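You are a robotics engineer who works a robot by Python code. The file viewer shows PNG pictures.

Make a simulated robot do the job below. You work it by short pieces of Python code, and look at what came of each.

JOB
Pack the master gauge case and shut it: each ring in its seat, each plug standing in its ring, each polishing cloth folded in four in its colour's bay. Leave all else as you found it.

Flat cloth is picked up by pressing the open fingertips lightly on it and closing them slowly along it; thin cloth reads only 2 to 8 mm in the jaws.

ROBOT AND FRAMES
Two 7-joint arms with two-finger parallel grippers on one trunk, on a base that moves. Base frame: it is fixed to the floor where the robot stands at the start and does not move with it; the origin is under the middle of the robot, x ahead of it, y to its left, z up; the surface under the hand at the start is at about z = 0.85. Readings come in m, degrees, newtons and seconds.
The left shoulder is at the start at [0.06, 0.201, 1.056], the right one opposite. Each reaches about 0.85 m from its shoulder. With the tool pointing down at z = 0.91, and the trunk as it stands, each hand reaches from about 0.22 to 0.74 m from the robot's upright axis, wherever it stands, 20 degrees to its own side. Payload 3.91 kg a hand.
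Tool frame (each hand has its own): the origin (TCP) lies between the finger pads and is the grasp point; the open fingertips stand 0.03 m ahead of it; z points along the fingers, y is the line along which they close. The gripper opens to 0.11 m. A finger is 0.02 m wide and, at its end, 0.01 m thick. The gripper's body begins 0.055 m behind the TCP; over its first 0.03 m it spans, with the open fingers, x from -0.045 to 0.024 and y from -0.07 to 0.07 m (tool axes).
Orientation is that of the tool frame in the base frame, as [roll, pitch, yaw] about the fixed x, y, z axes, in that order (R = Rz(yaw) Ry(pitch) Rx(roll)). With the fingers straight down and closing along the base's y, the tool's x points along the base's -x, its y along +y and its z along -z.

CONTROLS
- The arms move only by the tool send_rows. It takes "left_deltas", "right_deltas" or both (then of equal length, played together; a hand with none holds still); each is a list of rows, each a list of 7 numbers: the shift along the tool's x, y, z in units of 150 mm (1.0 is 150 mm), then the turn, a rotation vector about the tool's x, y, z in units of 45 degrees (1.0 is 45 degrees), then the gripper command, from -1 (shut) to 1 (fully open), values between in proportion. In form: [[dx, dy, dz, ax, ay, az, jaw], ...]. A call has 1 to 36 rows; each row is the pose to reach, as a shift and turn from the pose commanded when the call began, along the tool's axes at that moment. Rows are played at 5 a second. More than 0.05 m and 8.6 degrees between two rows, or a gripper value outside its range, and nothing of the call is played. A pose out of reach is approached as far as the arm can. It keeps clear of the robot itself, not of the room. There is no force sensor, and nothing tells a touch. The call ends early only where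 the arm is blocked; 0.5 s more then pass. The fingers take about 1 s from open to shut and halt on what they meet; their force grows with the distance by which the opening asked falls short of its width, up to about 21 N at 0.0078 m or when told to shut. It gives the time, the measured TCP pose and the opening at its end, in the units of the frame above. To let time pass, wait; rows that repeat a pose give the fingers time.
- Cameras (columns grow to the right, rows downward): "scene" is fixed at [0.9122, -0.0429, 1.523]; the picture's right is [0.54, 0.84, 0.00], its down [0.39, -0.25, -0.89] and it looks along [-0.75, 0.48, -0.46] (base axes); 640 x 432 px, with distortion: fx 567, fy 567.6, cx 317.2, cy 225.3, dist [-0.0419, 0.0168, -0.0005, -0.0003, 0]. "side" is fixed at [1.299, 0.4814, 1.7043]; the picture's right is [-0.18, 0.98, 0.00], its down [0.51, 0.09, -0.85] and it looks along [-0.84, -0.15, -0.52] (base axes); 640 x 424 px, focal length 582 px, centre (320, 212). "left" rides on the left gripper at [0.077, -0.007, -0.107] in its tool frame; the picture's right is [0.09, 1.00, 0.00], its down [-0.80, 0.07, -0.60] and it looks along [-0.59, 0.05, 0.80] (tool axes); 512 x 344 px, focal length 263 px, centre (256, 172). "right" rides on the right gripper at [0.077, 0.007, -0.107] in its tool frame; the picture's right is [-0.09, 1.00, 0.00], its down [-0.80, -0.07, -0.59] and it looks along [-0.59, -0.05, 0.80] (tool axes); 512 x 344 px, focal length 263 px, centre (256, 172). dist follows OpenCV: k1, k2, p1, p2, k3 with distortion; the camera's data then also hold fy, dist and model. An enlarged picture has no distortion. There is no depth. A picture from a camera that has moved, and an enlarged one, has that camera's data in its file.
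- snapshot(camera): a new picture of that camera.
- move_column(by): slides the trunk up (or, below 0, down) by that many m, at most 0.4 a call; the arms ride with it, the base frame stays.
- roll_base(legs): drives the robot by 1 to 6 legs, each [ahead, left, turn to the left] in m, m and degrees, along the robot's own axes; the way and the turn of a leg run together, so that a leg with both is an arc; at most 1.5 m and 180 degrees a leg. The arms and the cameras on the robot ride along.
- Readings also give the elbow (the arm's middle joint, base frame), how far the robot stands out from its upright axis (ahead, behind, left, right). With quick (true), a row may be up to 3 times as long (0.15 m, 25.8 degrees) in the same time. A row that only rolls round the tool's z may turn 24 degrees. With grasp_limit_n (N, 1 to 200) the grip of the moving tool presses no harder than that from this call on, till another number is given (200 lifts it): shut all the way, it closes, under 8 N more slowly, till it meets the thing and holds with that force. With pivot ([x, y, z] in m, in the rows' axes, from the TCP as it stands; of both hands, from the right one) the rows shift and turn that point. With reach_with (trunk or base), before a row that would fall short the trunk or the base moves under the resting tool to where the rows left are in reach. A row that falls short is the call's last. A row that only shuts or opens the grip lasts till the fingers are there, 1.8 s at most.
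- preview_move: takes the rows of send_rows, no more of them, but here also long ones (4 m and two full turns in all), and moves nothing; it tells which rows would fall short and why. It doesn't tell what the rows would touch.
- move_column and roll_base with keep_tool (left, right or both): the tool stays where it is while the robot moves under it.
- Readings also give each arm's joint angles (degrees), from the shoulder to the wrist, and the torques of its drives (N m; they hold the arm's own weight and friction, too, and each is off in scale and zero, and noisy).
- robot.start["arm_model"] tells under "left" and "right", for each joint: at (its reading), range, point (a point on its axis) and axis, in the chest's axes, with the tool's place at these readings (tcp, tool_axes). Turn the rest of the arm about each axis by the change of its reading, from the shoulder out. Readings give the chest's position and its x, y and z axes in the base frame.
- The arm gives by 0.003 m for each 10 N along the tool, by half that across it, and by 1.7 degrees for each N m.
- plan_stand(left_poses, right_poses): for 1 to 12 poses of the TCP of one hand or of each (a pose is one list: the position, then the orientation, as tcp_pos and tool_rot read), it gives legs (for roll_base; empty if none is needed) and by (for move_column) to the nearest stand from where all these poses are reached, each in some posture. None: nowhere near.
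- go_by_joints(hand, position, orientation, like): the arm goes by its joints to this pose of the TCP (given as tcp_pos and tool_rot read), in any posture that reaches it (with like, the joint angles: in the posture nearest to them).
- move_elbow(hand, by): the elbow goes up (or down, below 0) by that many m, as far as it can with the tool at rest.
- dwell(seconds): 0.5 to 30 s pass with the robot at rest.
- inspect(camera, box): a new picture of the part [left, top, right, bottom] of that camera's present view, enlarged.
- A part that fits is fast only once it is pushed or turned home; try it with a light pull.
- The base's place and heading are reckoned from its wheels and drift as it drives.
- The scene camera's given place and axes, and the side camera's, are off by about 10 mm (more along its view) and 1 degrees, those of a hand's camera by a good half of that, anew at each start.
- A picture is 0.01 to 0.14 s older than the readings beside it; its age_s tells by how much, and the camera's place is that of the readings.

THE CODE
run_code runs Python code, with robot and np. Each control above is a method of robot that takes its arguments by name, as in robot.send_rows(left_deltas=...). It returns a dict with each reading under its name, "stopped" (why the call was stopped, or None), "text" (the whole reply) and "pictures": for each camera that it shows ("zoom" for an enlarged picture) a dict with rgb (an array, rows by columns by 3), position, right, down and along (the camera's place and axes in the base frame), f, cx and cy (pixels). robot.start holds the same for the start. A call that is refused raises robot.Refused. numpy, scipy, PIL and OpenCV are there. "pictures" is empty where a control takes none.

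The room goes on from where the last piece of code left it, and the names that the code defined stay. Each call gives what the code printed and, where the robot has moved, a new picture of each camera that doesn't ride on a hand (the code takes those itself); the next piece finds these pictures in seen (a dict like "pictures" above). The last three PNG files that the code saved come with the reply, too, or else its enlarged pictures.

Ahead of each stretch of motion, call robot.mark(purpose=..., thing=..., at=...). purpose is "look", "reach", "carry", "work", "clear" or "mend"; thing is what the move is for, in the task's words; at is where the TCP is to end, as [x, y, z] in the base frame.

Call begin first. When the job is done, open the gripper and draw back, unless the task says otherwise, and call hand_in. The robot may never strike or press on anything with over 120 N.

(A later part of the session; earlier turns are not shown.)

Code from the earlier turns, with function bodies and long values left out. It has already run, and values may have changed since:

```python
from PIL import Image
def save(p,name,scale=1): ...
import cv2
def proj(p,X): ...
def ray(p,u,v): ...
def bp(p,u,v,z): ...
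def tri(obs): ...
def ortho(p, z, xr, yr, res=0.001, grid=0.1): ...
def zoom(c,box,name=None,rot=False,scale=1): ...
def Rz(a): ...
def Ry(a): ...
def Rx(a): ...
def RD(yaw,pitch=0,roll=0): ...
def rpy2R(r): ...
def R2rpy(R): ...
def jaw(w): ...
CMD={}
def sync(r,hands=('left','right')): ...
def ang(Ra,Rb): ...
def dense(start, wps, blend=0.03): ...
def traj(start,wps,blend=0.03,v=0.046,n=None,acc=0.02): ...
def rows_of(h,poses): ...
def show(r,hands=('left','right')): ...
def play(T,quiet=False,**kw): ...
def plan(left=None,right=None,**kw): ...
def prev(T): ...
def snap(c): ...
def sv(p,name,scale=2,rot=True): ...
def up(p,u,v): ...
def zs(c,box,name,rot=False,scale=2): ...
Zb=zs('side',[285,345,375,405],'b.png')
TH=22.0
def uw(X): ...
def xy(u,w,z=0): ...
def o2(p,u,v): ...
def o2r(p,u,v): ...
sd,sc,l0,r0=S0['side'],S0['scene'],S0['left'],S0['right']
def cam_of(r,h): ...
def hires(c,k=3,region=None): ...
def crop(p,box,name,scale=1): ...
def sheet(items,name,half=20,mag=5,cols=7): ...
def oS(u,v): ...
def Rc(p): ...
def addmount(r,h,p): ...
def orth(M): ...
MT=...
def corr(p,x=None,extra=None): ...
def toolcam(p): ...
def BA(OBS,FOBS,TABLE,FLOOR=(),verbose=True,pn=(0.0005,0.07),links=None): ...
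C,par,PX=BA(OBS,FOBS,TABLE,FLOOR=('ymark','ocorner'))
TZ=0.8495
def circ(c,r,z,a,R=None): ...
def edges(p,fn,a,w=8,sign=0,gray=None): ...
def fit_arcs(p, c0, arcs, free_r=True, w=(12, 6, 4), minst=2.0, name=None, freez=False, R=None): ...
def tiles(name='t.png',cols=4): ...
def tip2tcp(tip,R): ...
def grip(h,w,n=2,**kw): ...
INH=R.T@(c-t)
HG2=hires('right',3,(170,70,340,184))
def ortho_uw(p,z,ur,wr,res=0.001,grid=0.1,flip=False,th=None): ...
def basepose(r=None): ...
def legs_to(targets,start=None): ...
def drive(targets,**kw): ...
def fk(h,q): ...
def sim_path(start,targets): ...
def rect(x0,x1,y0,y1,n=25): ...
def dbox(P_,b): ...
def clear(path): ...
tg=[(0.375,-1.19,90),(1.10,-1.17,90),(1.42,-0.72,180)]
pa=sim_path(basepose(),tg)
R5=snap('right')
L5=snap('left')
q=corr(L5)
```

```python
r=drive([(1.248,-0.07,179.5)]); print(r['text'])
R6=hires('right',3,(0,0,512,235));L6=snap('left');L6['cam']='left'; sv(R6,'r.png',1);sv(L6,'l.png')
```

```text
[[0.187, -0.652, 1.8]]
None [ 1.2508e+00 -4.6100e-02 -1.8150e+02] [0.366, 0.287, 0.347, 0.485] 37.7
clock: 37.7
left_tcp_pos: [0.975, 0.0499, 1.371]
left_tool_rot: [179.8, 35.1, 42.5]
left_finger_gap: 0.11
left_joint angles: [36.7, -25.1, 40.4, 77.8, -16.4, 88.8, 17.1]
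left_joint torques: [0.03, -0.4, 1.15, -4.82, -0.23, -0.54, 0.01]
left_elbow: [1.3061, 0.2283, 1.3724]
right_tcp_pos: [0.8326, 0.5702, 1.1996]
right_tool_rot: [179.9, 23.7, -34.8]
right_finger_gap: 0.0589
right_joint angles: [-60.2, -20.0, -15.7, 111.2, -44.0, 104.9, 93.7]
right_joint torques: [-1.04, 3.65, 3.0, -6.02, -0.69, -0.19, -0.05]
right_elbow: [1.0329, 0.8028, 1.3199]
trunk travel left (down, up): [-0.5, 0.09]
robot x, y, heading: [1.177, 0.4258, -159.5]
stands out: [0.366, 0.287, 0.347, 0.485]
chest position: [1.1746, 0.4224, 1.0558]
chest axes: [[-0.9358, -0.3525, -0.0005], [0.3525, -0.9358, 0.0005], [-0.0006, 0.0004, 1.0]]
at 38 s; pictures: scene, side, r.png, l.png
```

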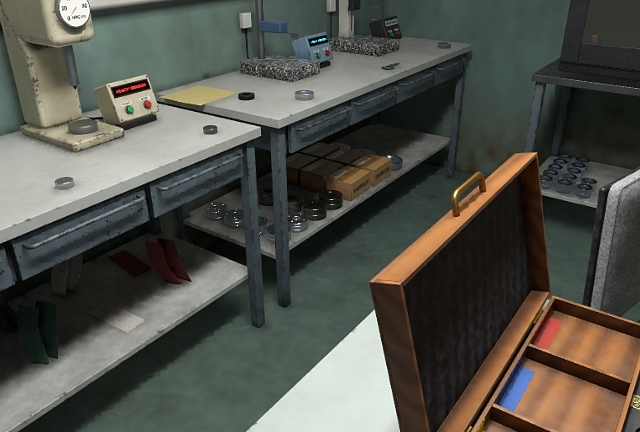

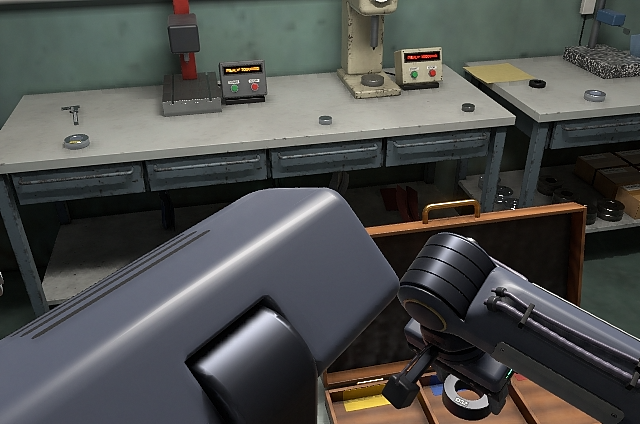

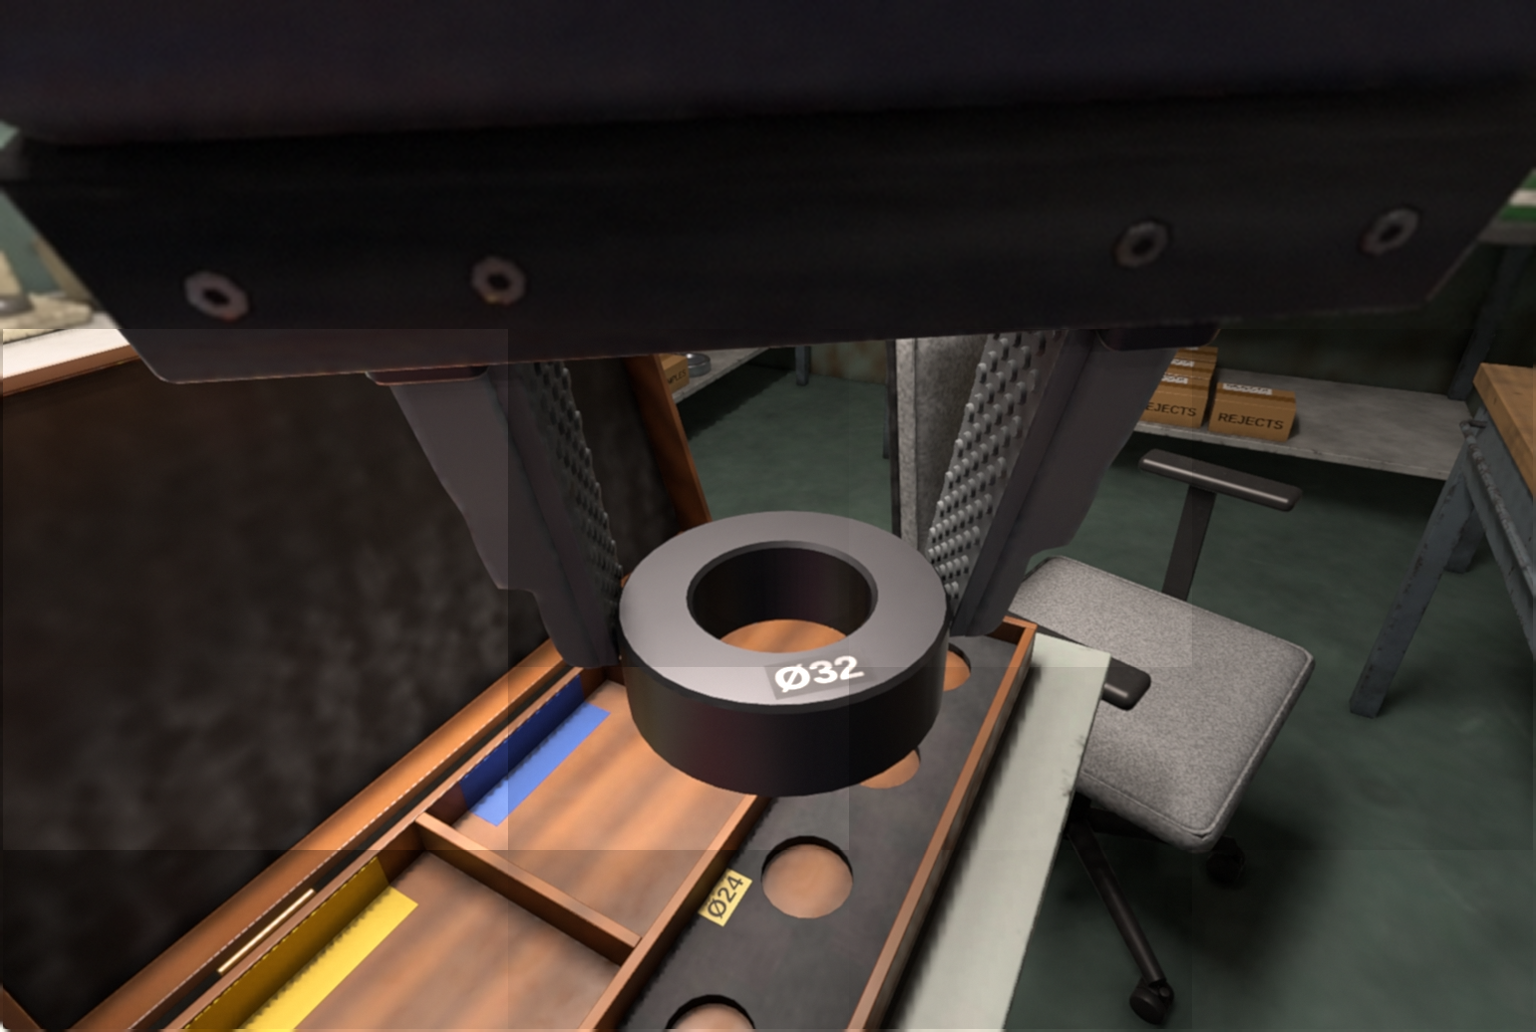

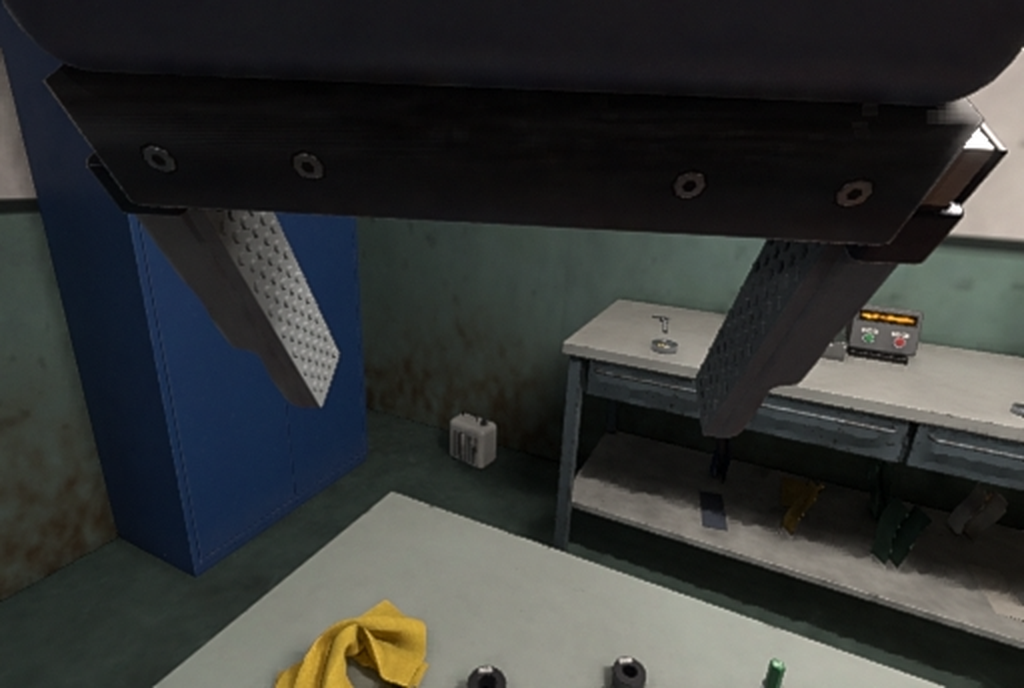

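```python
def u3(p,u,v): return (p,1536-u,1032-v)
q=corr(R6)
for nm,(u,v),zs_ in (('rimFR',(1037,623),(0.88,0.885)),('rimF',(868,1030),(0.88,0.885)),('divT',(640,941),(0.88,0.885)),('backT',(415,818),(0.88,0.885)),('benchFR',(1110,653),(0.85,)),('benchF',(1010,1030),(0.85,)),('seat24',(807,876),(0.86,0.865))):
    print(nm,[uw(bp(q,1536-u,1032-v,z)) for z in zs_])
Image.fromarray(ortho_uw(R6,0.864,(0.6,1.05),(0.1,0.7),0.0006,0.05)).save('a.png')
# ring in hand, tool frame
def inhand(p,c0,rad,arcs,Rlev,**kw):
    q=toolcam(p); c,rad,med=fit_arcs(q,list(c0)+[rad],arcs,R=Rlev,freez=True,**kw); return c,rad,med
Rlev=RD(0,24).T
ARC_H=[('o',-0.0008,0.020,-50,50,0),('o',-0.0002,0.0005,115,245,0),('i',0,0.0005,-35,35,0),('i',0.0008,0.020,0,360,0),('o',0,0.0192,120,240,0)]
for p in (HG2,R6): print(inhand(p,INH,dict(o=0.030,i=0.0169),ARC_H,Rlev,free_r=False,w=(8,4,3),minst=1))
tiles()
```

```text
rimFR [array([0.973, 0.641, 0.88 ]), array([0.9739, 0.6341, 0.885 ])]
rimF [array([0.9708, 0.3072, 0.88  ]), array([0.9717, 0.3048, 0.885 ])]
divT [array([0.8527, 0.2937, 0.88  ]), array([0.8552, 0.2914, 0.885 ])]
backT [array([0.686 , 0.2937, 0.88  ]), array([0.6906, 0.2915, 0.885 ])]
benchFR [array([1.0269, 0.6675, 0.85  ])]
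benchF [array([1.0264, 0.3534, 0.85  ])]
seat24 [array([0.905 , 0.3776, 0.86  ]), array([0.9067, 0.3744, 0.865 ])]
(array([ 9.59362068e-03, -7.20188778e-05,  4.06171588e-02]), {'o': 0.03, 'i': 0.0169}, np.float64(0.55))
(array([ 0.00938719, -0.00048779,  0.04096747]), {'o': 0.03, 'i': 0.0169}, np.float64(0.96))
at 38 s; pictures: a.png, t.png
```

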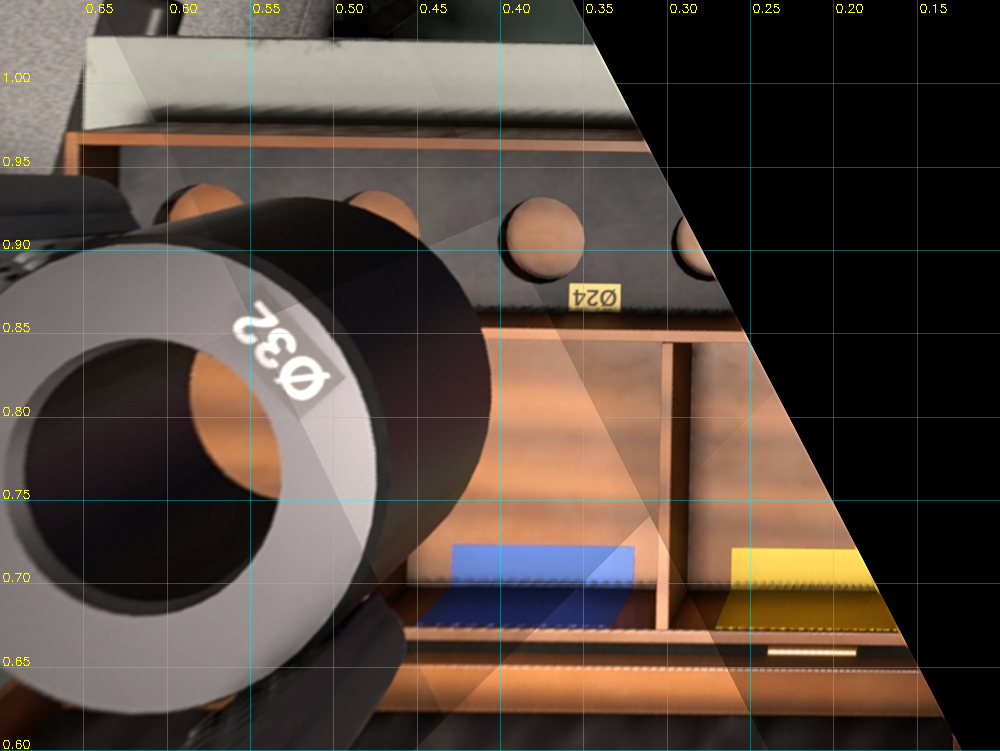

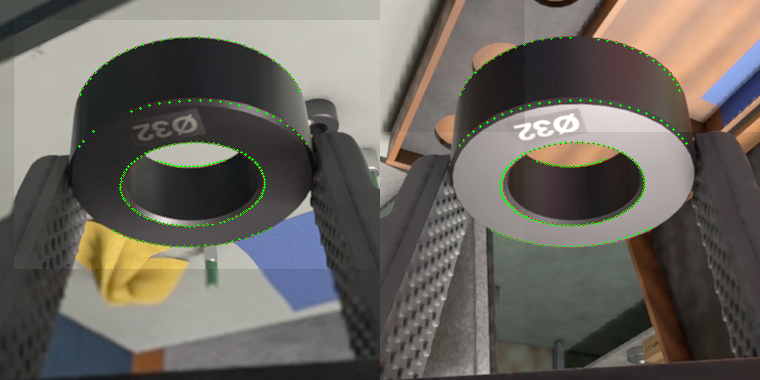

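```python
def RU(yaw,pitch=0,roll=0): return RD(yaw+TH,pitch,roll)
INH=np.array([0.0096,-0.0001,0.0406])
def hold2tcp(c,R,inh): return np.asarray(c)-R@inh
Rs=RU(135,24)
hv=hold2tcp(xy(0.908,0.575,0.935),Rs,INH)
T=plan(right=[(hv,Rs,0)]); prev(T)
robot.mark(purpose='carry',thing='ring 32',at=list(hv-[0,0,0.078]))
r=play(T)
R7=hires('right',3,(0,0,512,235)); sv(R7,'r.png',1)
```

```text
12 rows: every row is in reach
t=41.1 stopped=None
 right pos [0.6312, 0.8714, 0.9755] rot [179.9, 24.1, -23.0] gap 0.0589 err_mm [-2.4  1.2 -0.5] 0.1deg q [-72.1, -48.3, -84.8, 96.3, -82.5, 66.7, 38.1]
at 41 s; pictures: scene, side, r.png
```

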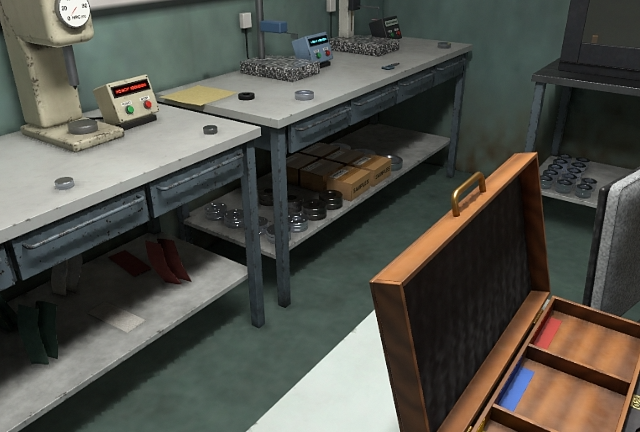

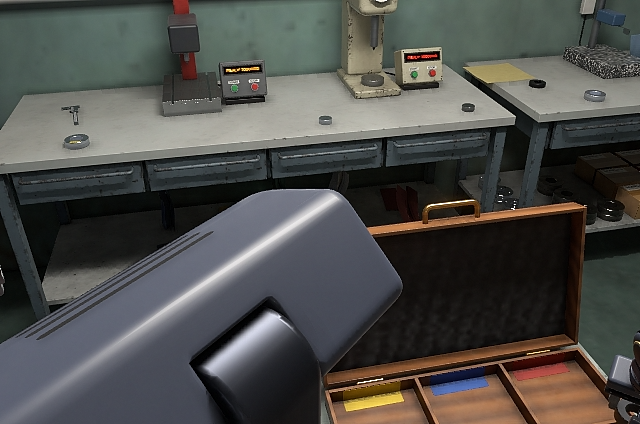

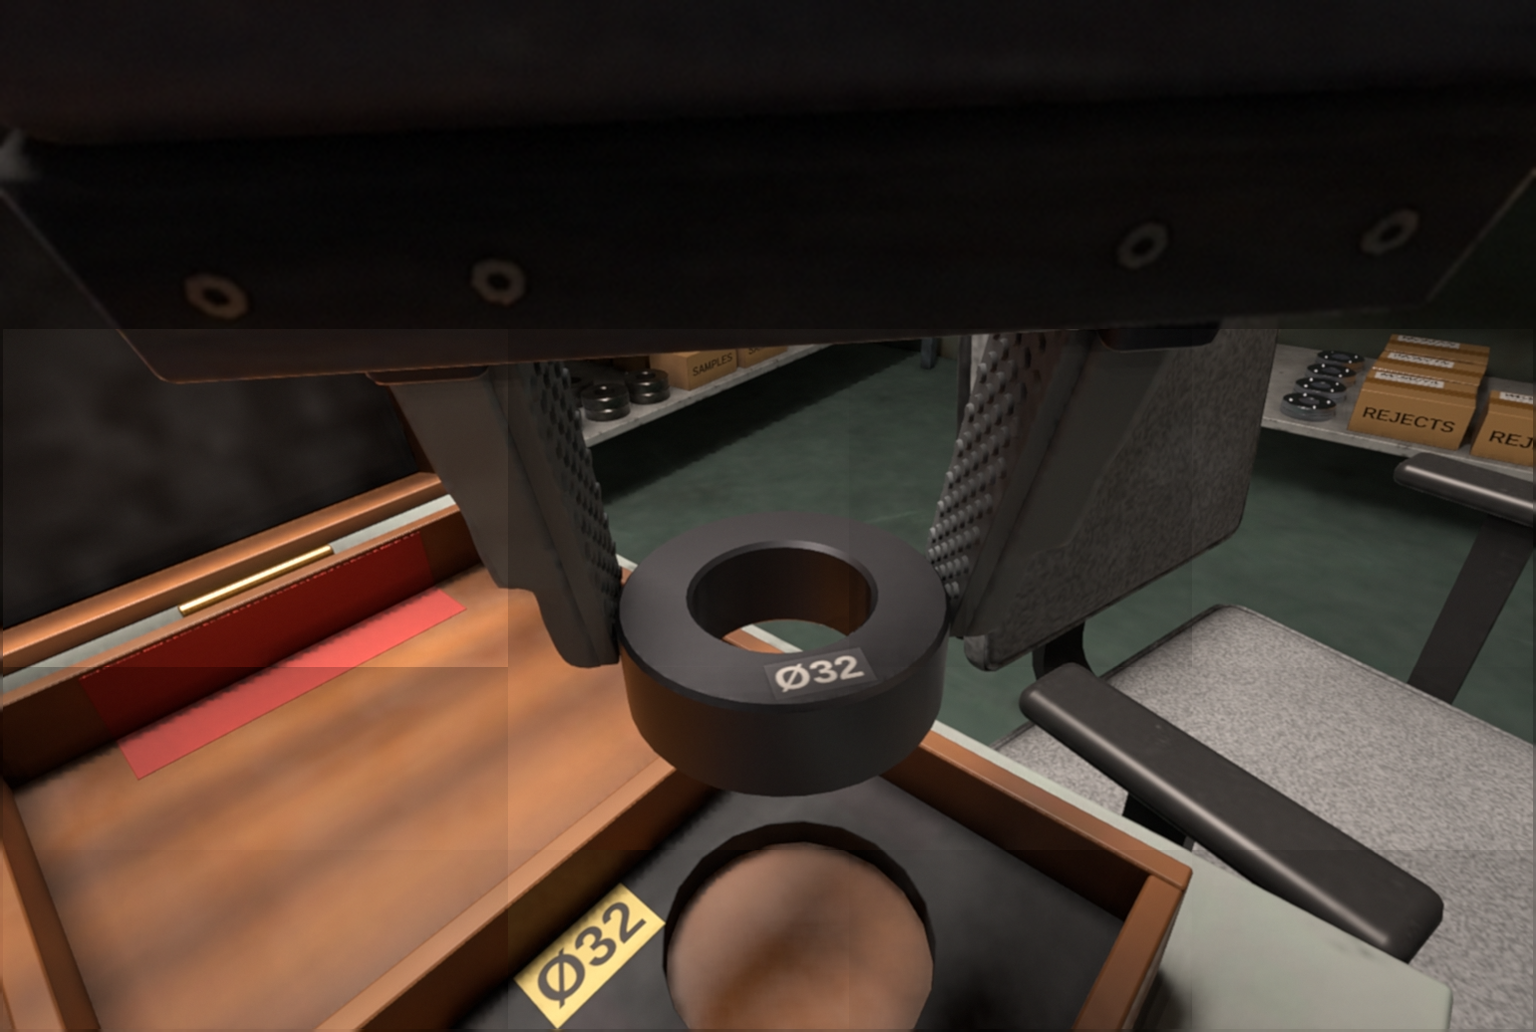

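```python
q6,q7=corr(R6),corr(R7)
sheet([('a',)+u3(R6,1037,623),('b',)+u3(R7,1193,873),('c',)+u3(R6,1110,653),('d',)+u3(R7,1452,992),('e',)+u3(R7,1149,877),('f',)+u3(R7,1121,916),('g',)+u3(R7,80,678),('h',)+u3(R7,117,738)],'a.png',half=30,mag=5,cols=4)
X,e=tri([u3(q6,1037,623),u3(q7,1193,873)]); print('rim',uw(X),e); RIM=X[2]
X,e=tri([u3(q6,1110,653),u3(q7,1452,992)]); print('bench',uw(X),e)
def vert(p,top,u,v):
    d=ray(p,u,v); t=((top[:2]-p['position'][:2])@d[:2])/(d[:2]@d[:2]); return p['position']+t*d
top=bp(q7,1536-1149,1032-877,RIM); print(uw(top),uw(vert(q7,top,1536-1121,1032-916)))
top=bp(q7,1536-80,1032-678,RIM); print(uw(top),uw(vert(q7,top,1536-117,1032-738)))
print('cam',uw(q7['position']))
for z in (0.861,0.863,0.865):
    c,rad,med=fit_arcs(R7,list(xy(0.908,0.575,z))+[dict(o=0.0315)],[('o',0,0,-70,70,1),('o',0,0,105,255,-1)],w=(25,10,4),minst=0.8); print(uw(c),rad,med)
for dz in (0.005,0.006,0.007,0.008):
    c2,rad2,med=fit_arcs(R7,list(c)+[rad],[('o',0,-dz,-50,50,-1)],w=(8,4),free_r=False,minst=0.8); print(dz,uw(c2),med)
tiles()
```

```text
rim [0.9778 0.605  0.9065] [array([-0.5,  0. ]), array([1.9, 0.3])]
bench [1.0267 0.6484 0.8636] [array([ 1. , -0.6]), array([-4.5,  1. ])]
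[0.9722 0.5994 0.9065] [0.9697 0.5991 0.893 ]
[0.7401 0.4885 0.9065] [0.7401 0.4886 0.8851]
cam [0.9831 0.487  1.037 ]
[0.9103 0.5732 0.861 ] {'o': np.float64(0.03153)} 0.43
[0.9111 0.5722 0.863 ] {'o': np.float64(0.03116)} 0.46
[0.912  0.5712 0.865 ] {'o': np.float64(0.03079)} 0.38
0.005 [0.9136 0.5691 0.865 ] 0.38
0.006 [0.9133 0.5698 0.865 ] 0.52
0.007 [0.9128 0.5704 0.865 ] 0.36
0.008 [0.9123 0.571  0.865 ] 0.43
at 41 s; pictures: a.png, t.png
```

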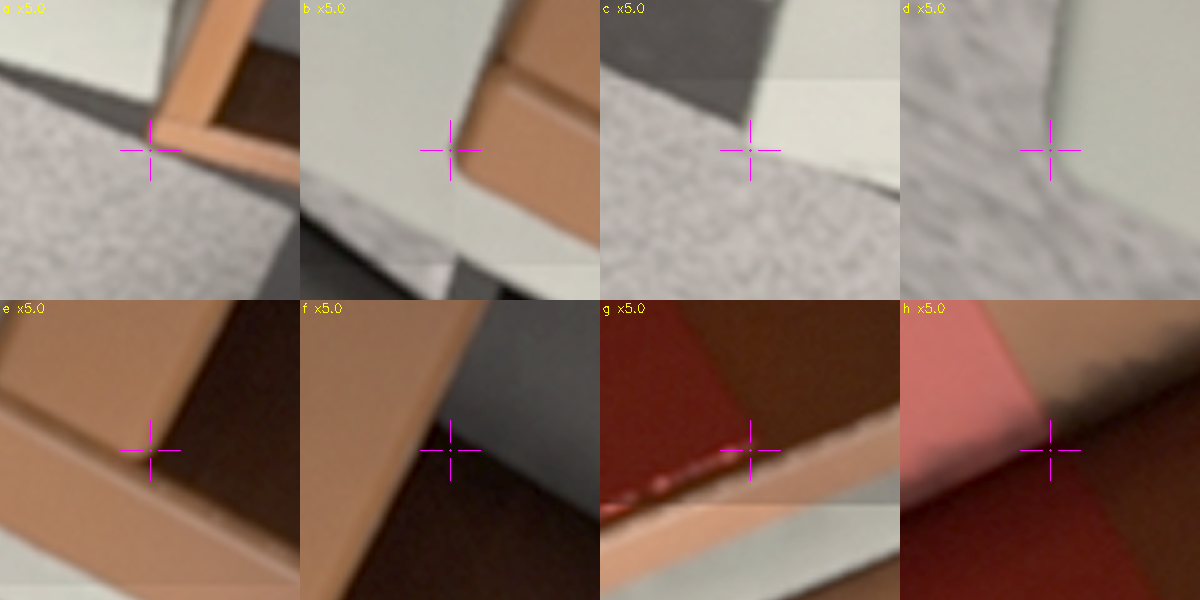

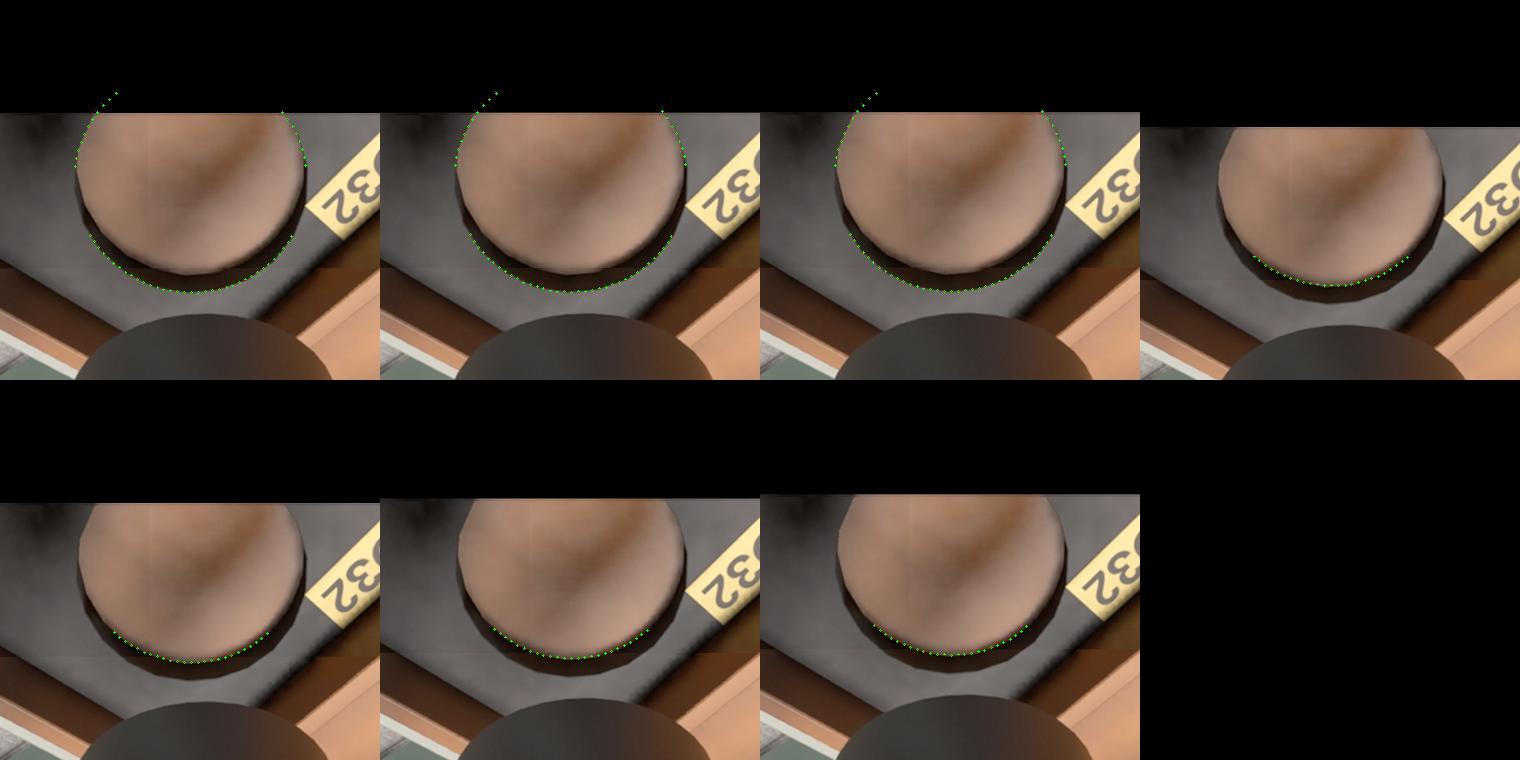

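```python
Zs=zs('side',[480,335,600,415],'a.png'); Zs['cam']='side'
Zt=zs('scene',[500,280,640,375],'b.png'); Zt['cam']='scene'
print(uw(tri([o2(corr(Zb),567,649),o2(corr(r0),880,207)])[0]))
```

```text
[0.6521 0.1202 0.8734]
at 41 s; pictures: a.png, b.png
```

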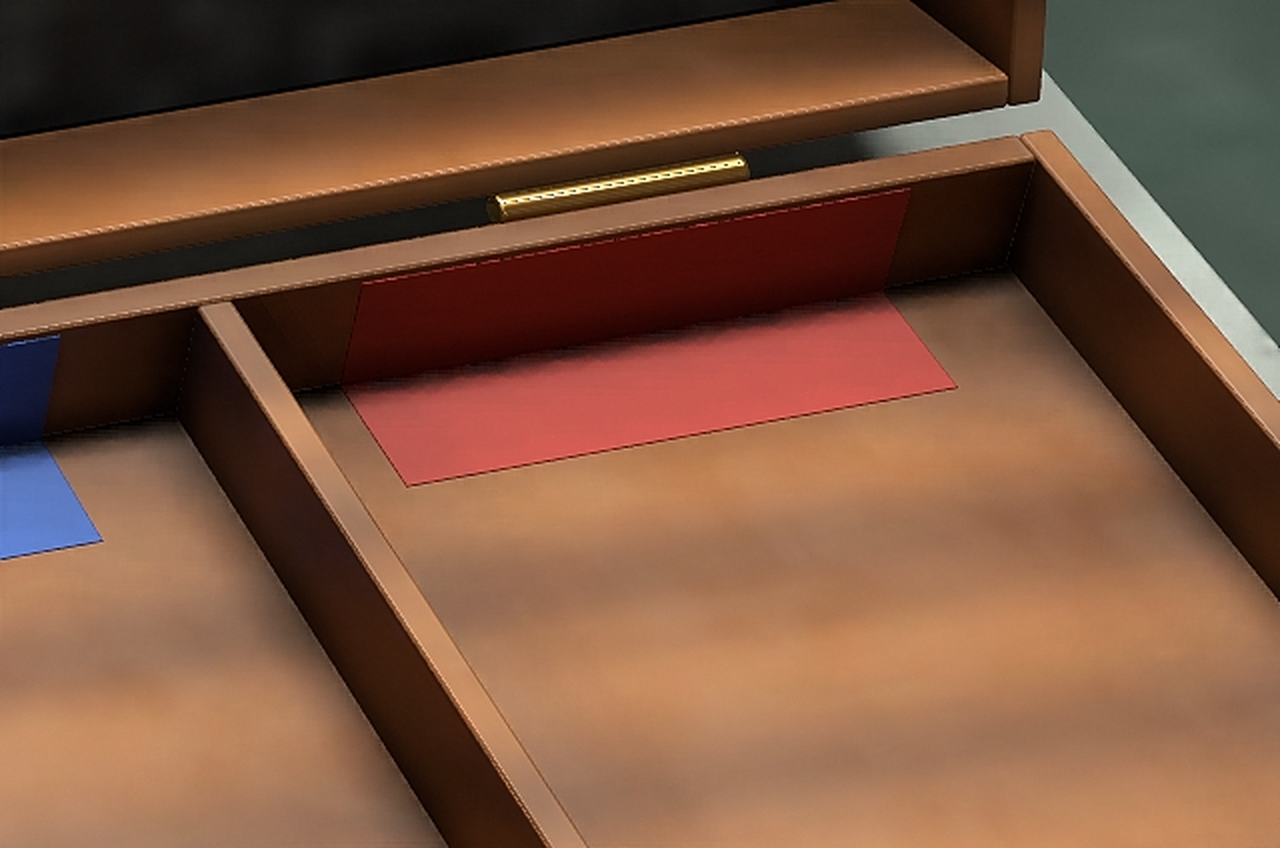

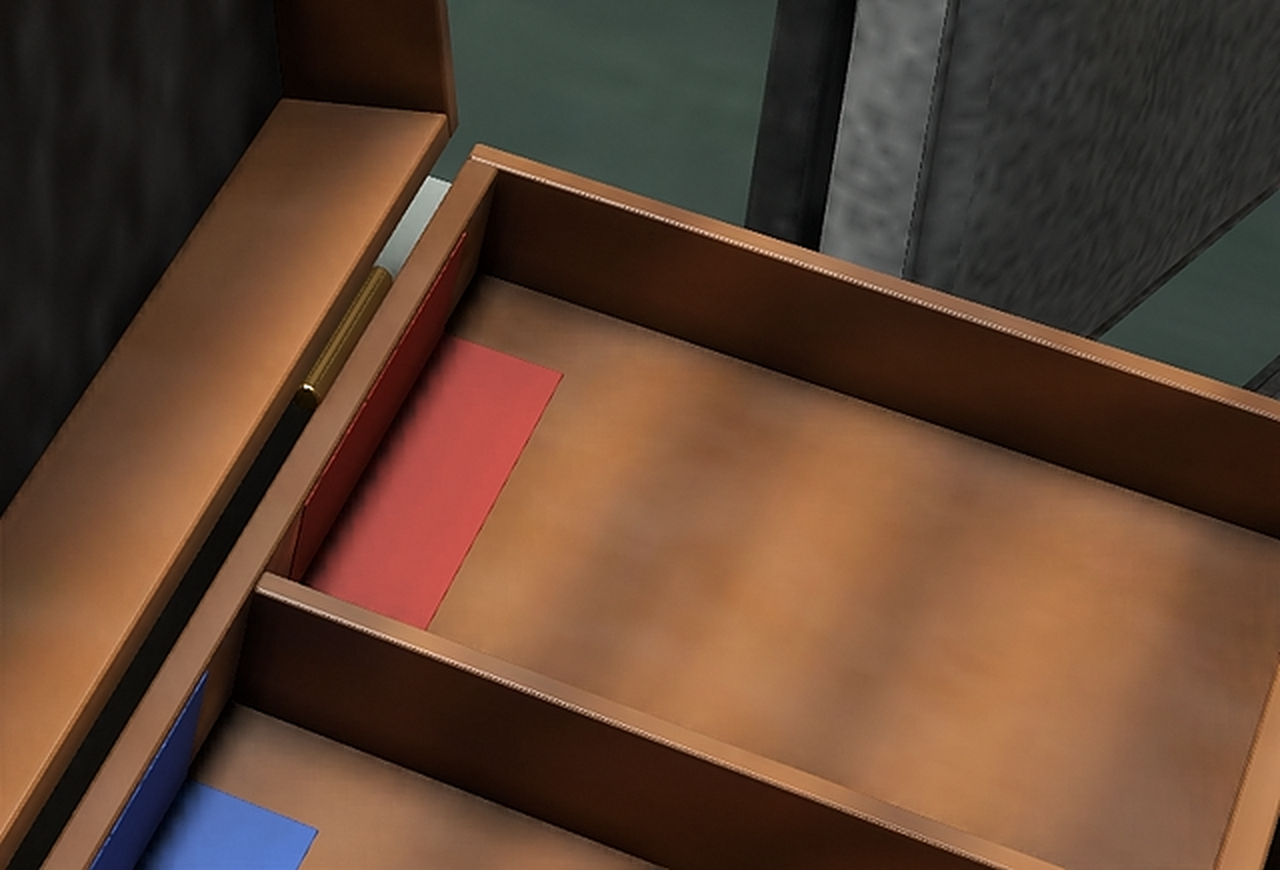

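```python
a,b=corr(Zs),corr(Zt)
for nm,p1,p2 in (('tape',(958,387),(563,374)),('floor corner',(1011,270),(480,276)),('rim inner',(1035,160),(497,169)),('rim outer',(1050,130),(478,144)),('div floor',(178,417),(232,702)),('tape top',(908,189),(467,233))):
    X,e=tri([o2(a,*p1),o2(b,*p2)]); print(nm,uw(X),e)
q5=corr(R5); B=bp(q5,*up(q5,586,342),TZ); 
# enlarged view of the case corner taken at R5: box [180,160,300,240]
zz=dict(R5); k=512/120; zz['f']=R5['f']*k; zz['cx']=(256-180)*k; zz['cy']=(172-(200-344/k/2))*k; zq=corr(zz)
B=bp(zq,*up(zq,686,595),TZ); print(uw(B),uw(vert(zq,B,*up(zq,686,511))),uw(vert(zq,B,*up(zq,686,579))))
B=bp(zq,*up(zq,44,449),TZ); print(uw(B),uw(vert(zq,B,*up(zq,36,373))),uw(vert(zq,B,*up(zq,43,436))))
```

```text
tape [0.6956 0.5989 0.8621] [array([-0.4,  0.5]), array([-0.2, -0.5])]
floor corner [0.6715 0.6249 0.8622] [array([-0.4,  0.6]), array([-0.2, -0.6])]
rim inner [0.6704 0.6238 0.89  ] [array([-0.1, -0.6]), array([0.1, 0.4])]
rim outer [0.6645 0.6305 0.8905] [array([-0.2, -0.4]), array([0.1, 0.3])]
div floor [0.67   0.4577 0.8595] [array([-0.5,  1. ]), array([-0.3, -1. ])]
tape top [0.6714 0.5975 0.8891] [array([-0.2, -0.4]), array([0. , 0.2])]
[0.9662 0.1143 0.8495] [0.9653 0.1139 0.884 ] [0.966  0.1142 0.8562]
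[0.6769 0.1203 0.8495] [0.6774 0.1207 0.8844] [0.6771 0.1204 0.8555]
at 41 s; pictures: none, as the robot has not moved
```

```python
FLZ=TZ+0.006; FOZ=TZ+0.014; RIM=TZ+0.034
def toolpose(p):
    t,Rm=MT[p['cam']]; R=Rc(p)@Rm.T; return p['position']-R@t,R
def offset(p,X,inh):
    t,R=toolpose(p); return np.asarray(X)-(t+R@inh)
c,rad,med=fit_arcs(R7,list(xy(0.911,0.572,FOZ))+[dict(o=0.0311)],[('o',0,0,-70,70,1),('o',0,0,105,130,-1),('o',0,0,230,255,-1),('o',0,-0.008,-50,50,-1)],w=(8,4),minst=0.8); print(uw(c),rad,med)
S32=c.copy(); t,R=toolpose(R7); print('tool by cam',t-CMD['right'][0],ang(R,CMD['right'][1]))
d=offset(R7,S32+[0,0,0.003],INH); print(d)
p0=CMD['right'][0]
r=play(plan(right=[(p0+d+[0,0,0.03],Rs,0),(p0+d,Rs,0,0.4)],blend=0.015))
R8=hires('right',4,(150,30,360,200)); crop(R8,(600,120,1440,800),'r.png',1.5)
```

```text
[0.9113 0.5719 0.8635] {'o': np.float64(0.031)} 0.61
tool by cam [-0.0023078   0.0008689  -0.00023797] 0.11960627841679912
[ 0.00663822 -0.00245715 -0.06827396]
t=42.5 stopped=None
 right pos [0.6369, 0.867, 0.9061] rot [180.0, 24.2, -23.0] gap 0.0589 err_mm [-3.3 -0.7 -1.6] 0.2deg q [-73.1, -53.7, -92.0, 100.8, -91.2, 60.7, 43.4]
at 42 s; pictures: scene, side, r.png
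```

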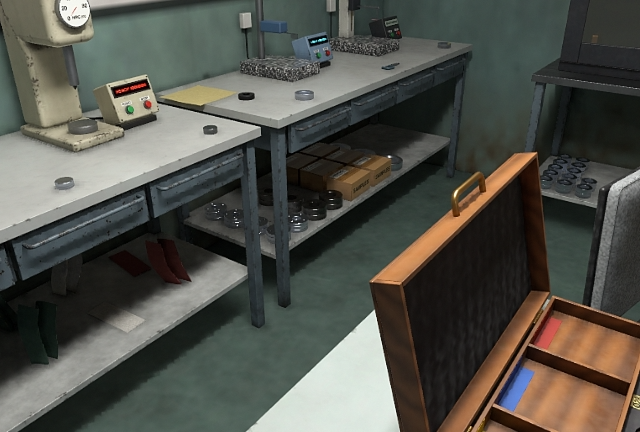

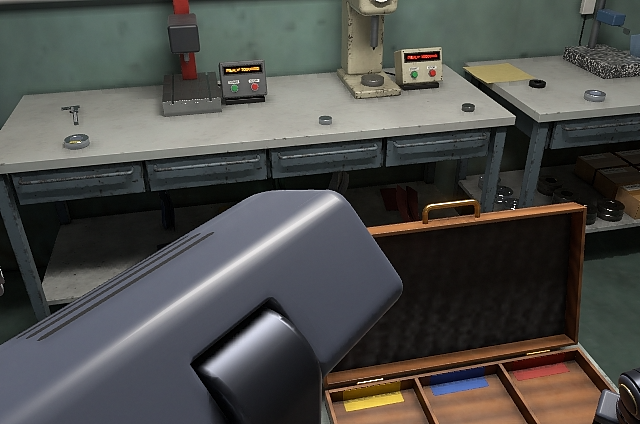

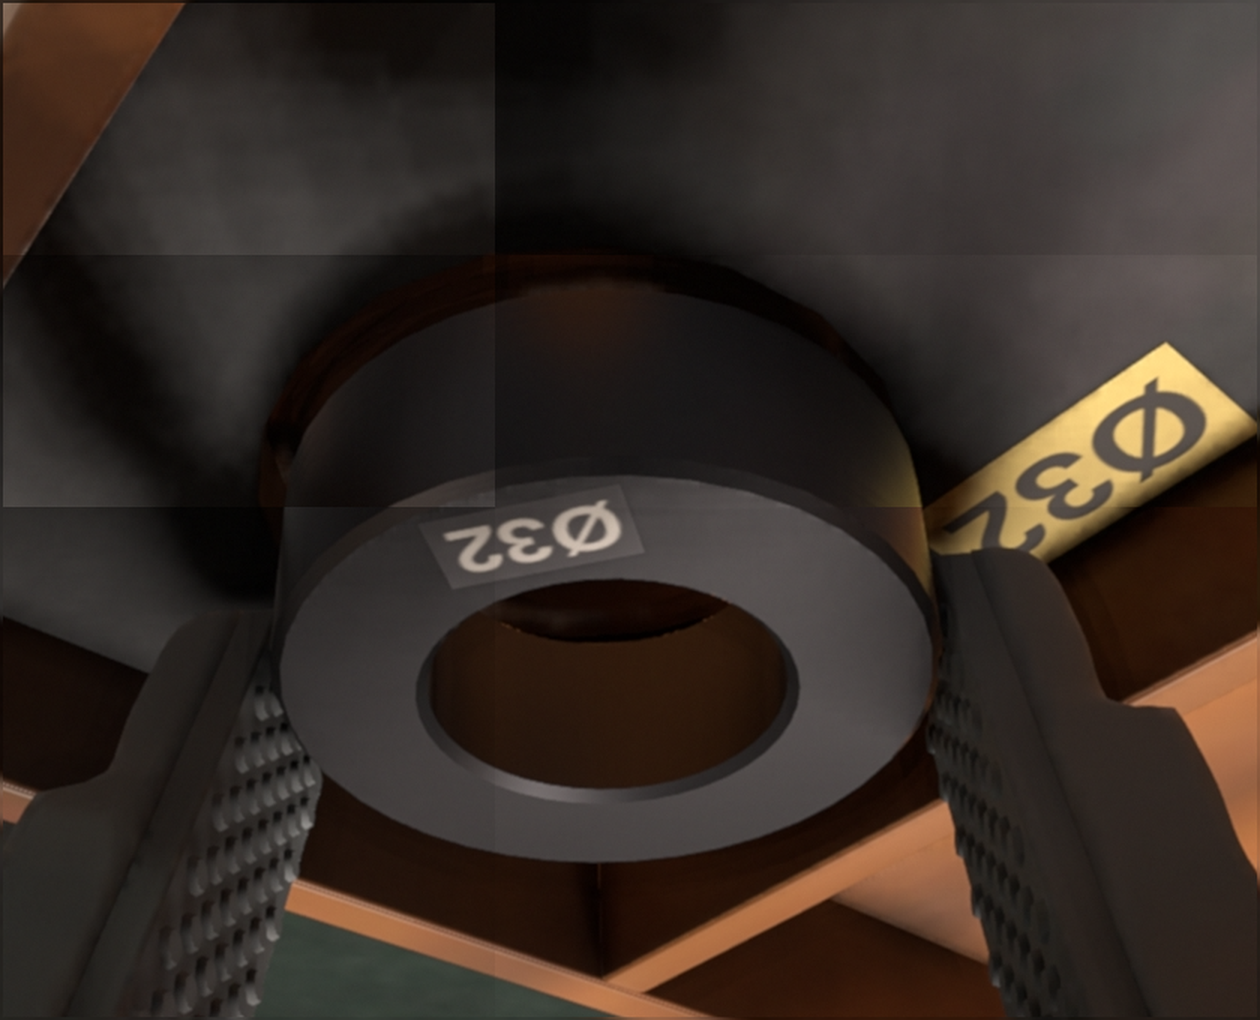

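```python
def overlay(p,curves,box,name,scale=1.5,gamma=0.5):
    q=corr(p); im=cv2.resize(p['rgb'][box[1]:box[3],box[0]:box[2]],None,fx=scale,fy=scale,interpolation=cv2.INTER_CUBIC); im=np.clip((im/255.)**gamma*255,0,255).astype(np.uint8)
    for X,col in curves:
        for x in (proj(q,X)-box[:2])*scale: cv2.circle(im,(int(round(x[0])),int(round(x[1]))),1,col,-1)
    Image.fromarray(im).save(name)
AA=np.radians(np.arange(0,360,4.))
t,R=toolpose(R8); cc=t+R@INH
print('offset',offset(R8,S32,INH), 'tool',R.T@offset(R8,S32,INH))
X,e=tri([u3(corr(R7),557,1028),(corr(R8),600+1166/1.5,120+342/1.5)]); print(uw(X),e)
print(uw(bp(corr(R7),1536-557,1032-1028,FOZ)),uw(bp(corr(R8),600+1166/1.5,120+342/1.5,FOZ)))
overlay(R8,[(circ(S32,0.031,0,AA),(0,255,0)),(circ(cc,0.0298,0.0005,AA),(255,0,0))],(600,120,1440,800),'a.png')
```

```text
offset [ 0.00029046  0.00110752 -0.00359505] tool [ 0.00132707 -0.00113671  0.00334395]
[0.8852 0.5237 0.8641] [array([-0.4,  0.1]), array([ 0.9, -0.2])]
[0.8848 0.5238 0.8635] [0.8846 0.5241 0.8635]
at 42 s; pictures: a.png
```

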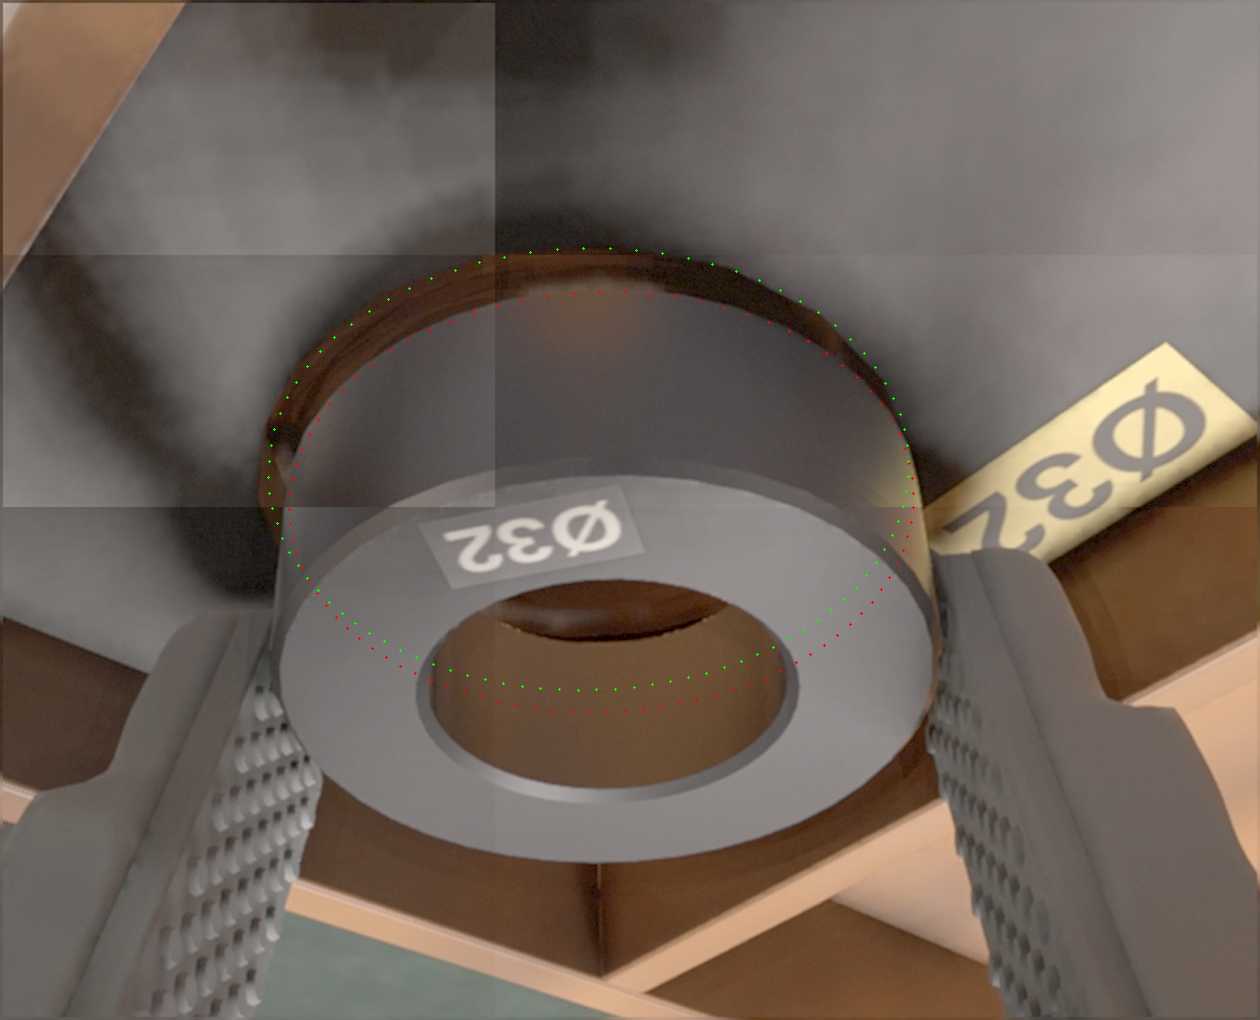

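```python
p0=CMD['right'][0]; sh=-Rs[:,1]*0.0017
r=play({'right':[(p0+sh+[0,0,-0.0008],Rs,0),(p0+sh+[0,0,-0.003],Rs,0),(p0+sh+[0,0,-0.0065],Rs,0),(p0+sh+[0,0,-0.0098],Rs,0),(p0+sh+[0,0,-0.0116],Rs,0)]})
R9=hires('right',3,(170,60,340,174)); t,R=toolpose(R9); print(offset(R9,S32-[0,0,0.008],INH), r['right_joint torques'])
overlay(R9,[(circ(S32,0.031,0,AA),(0,255,0)),(circ(t+R@INH,0.0298,0.0005,AA),(255,0,0))],(450,90,1080,600),'a.png',2)
```

```text
t=43.6 stopped=None
 right pos [0.6371, 0.8692, 0.8984] rot [180.0, 24.2, -23.0] gap 0.0589 err_mm [-3.8 -0.1  2.3] 0.2deg q [-73.2, -54.5, -93.1, 100.8, -92.4, 59.8, 43.6]
[-0.00083108  0.00048977 -0.00206687] [-0.65, 13.36, 6.44, -0.94, -0.33, -0.5, 0.01]
at 44 s; pictures: scene, side, a.png
```

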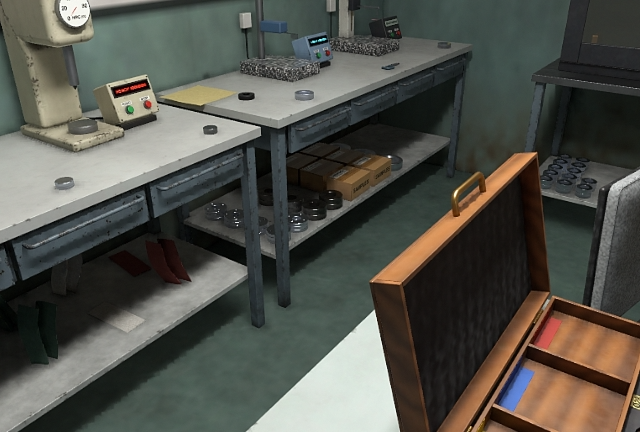

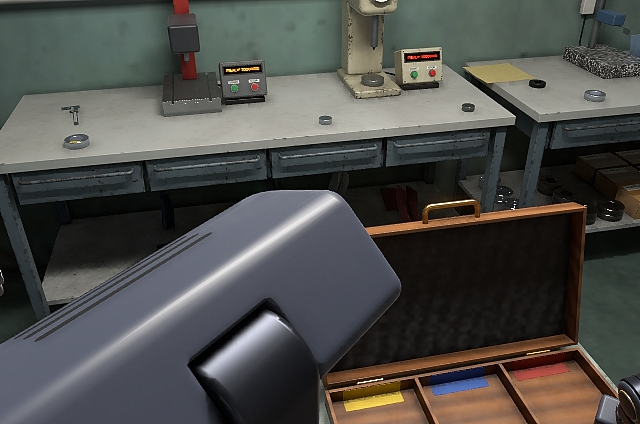

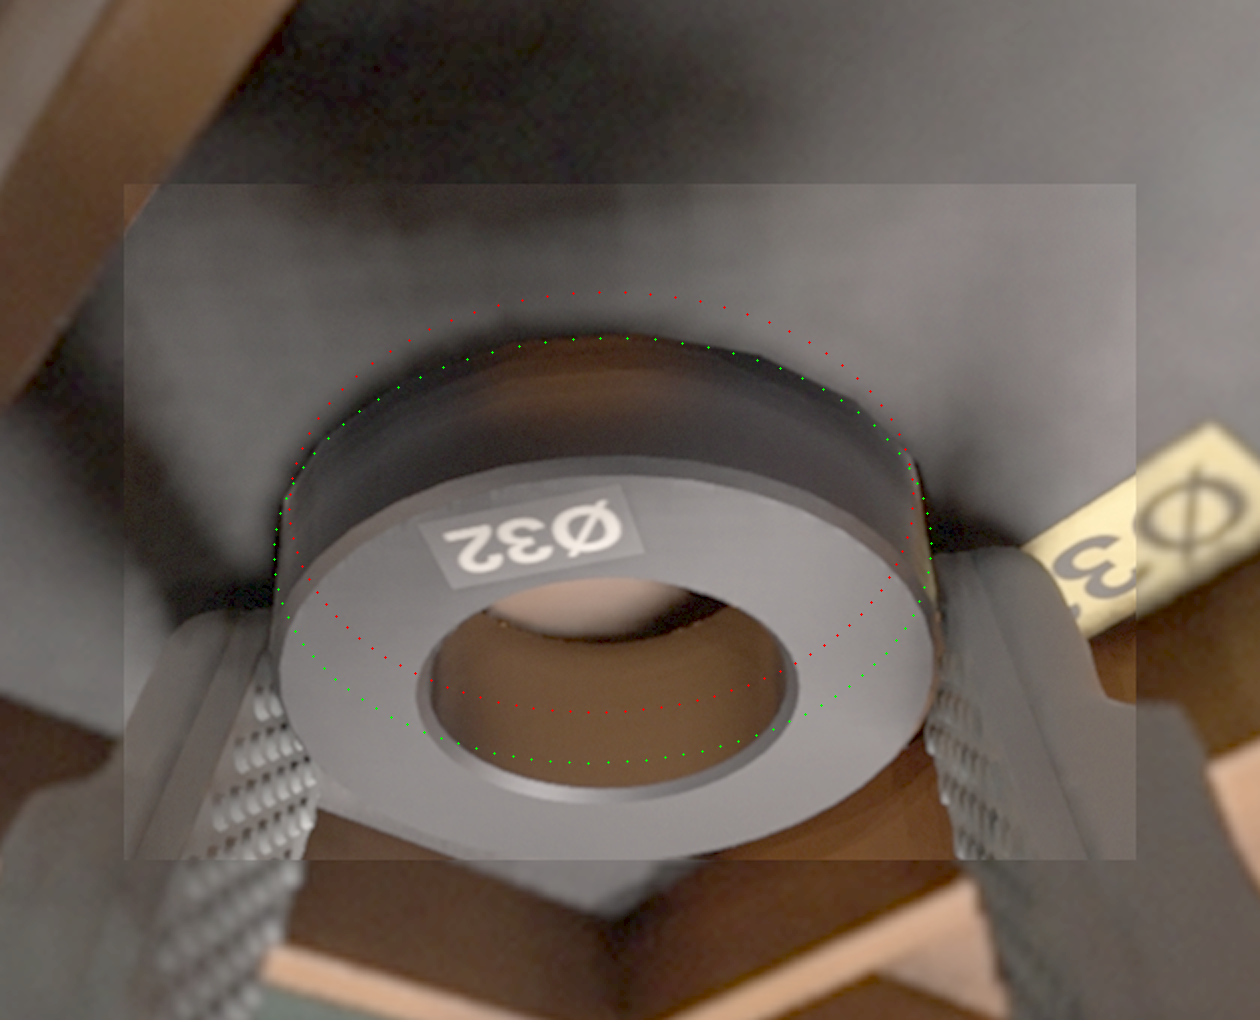

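```python
def mk(purpose,thing,at): robot.mark(purpose=purpose,thing=thing,at=[float(x) for x in at])
p0=CMD['right'][0]
mk('clear','ring 32',p0+[0,0,0.06])
CMD['right']=(p0,Rs,0.055)
grip('right',0.068,2)
Rg=RU(190,24); ring=xy(0.513,-0.013,TZ)
INP=np.array([0.0085,0,0.0403])   # planned place of a ring's bottom centre in the hand
g=hold2tcp(ring,Rg,INP); pre=g-Rg[:,2]*0.10+[0,0,0.01]
T=plan(right=[(p0+[0,0,0.075],Rs,0.068,0.7),(xy(0.82,0.06,1.02),RU(185,24),0.074),(pre,Rg,0.078)],blend=0.05); prev(T)
mk('reach','ring 28',g)
r=play(T); print(uw(r['right_elbow']))
R10=hires('right',3,(0,0,512,235)); sv(R10,'r.png',1)
```

```text
t=44.6 stopped=None
 right pos [0.6387, 0.8687, 0.8976] rot [-180.0, 24.3, -22.9] gap 0.0676 err_mm [-2.2 -0.6  1.5] 0.3deg q [-73.2, -54.5, -93.1, 101.0, -92.5, 59.7, 43.7]
21 rows: right hand would fall short: row 13, 14, 15, 16, 17, 18, 19, 20, 21 (row 13: joint 1 at its end (1 is at the shoulder); short by 0.019 m and 2.0 degrees; another posture of the arm reaches the last pose; with reach_with the robot looks for a place from which the rows are in reach)
t=48.7 stopped=None
 right pos [0.7213, 0.4335, 1.0145] rot [179.9, 24.2, 19.9] gap 0.0728 err_mm [199.  227.3  23.4] 12.1deg q [-129.3, -44.5, -88.7, 122.5, -80.2, 77.4, 70.1]
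[1.0515 0.4127 1.2178]
at 49 s; pictures: scene, side, r.png
```

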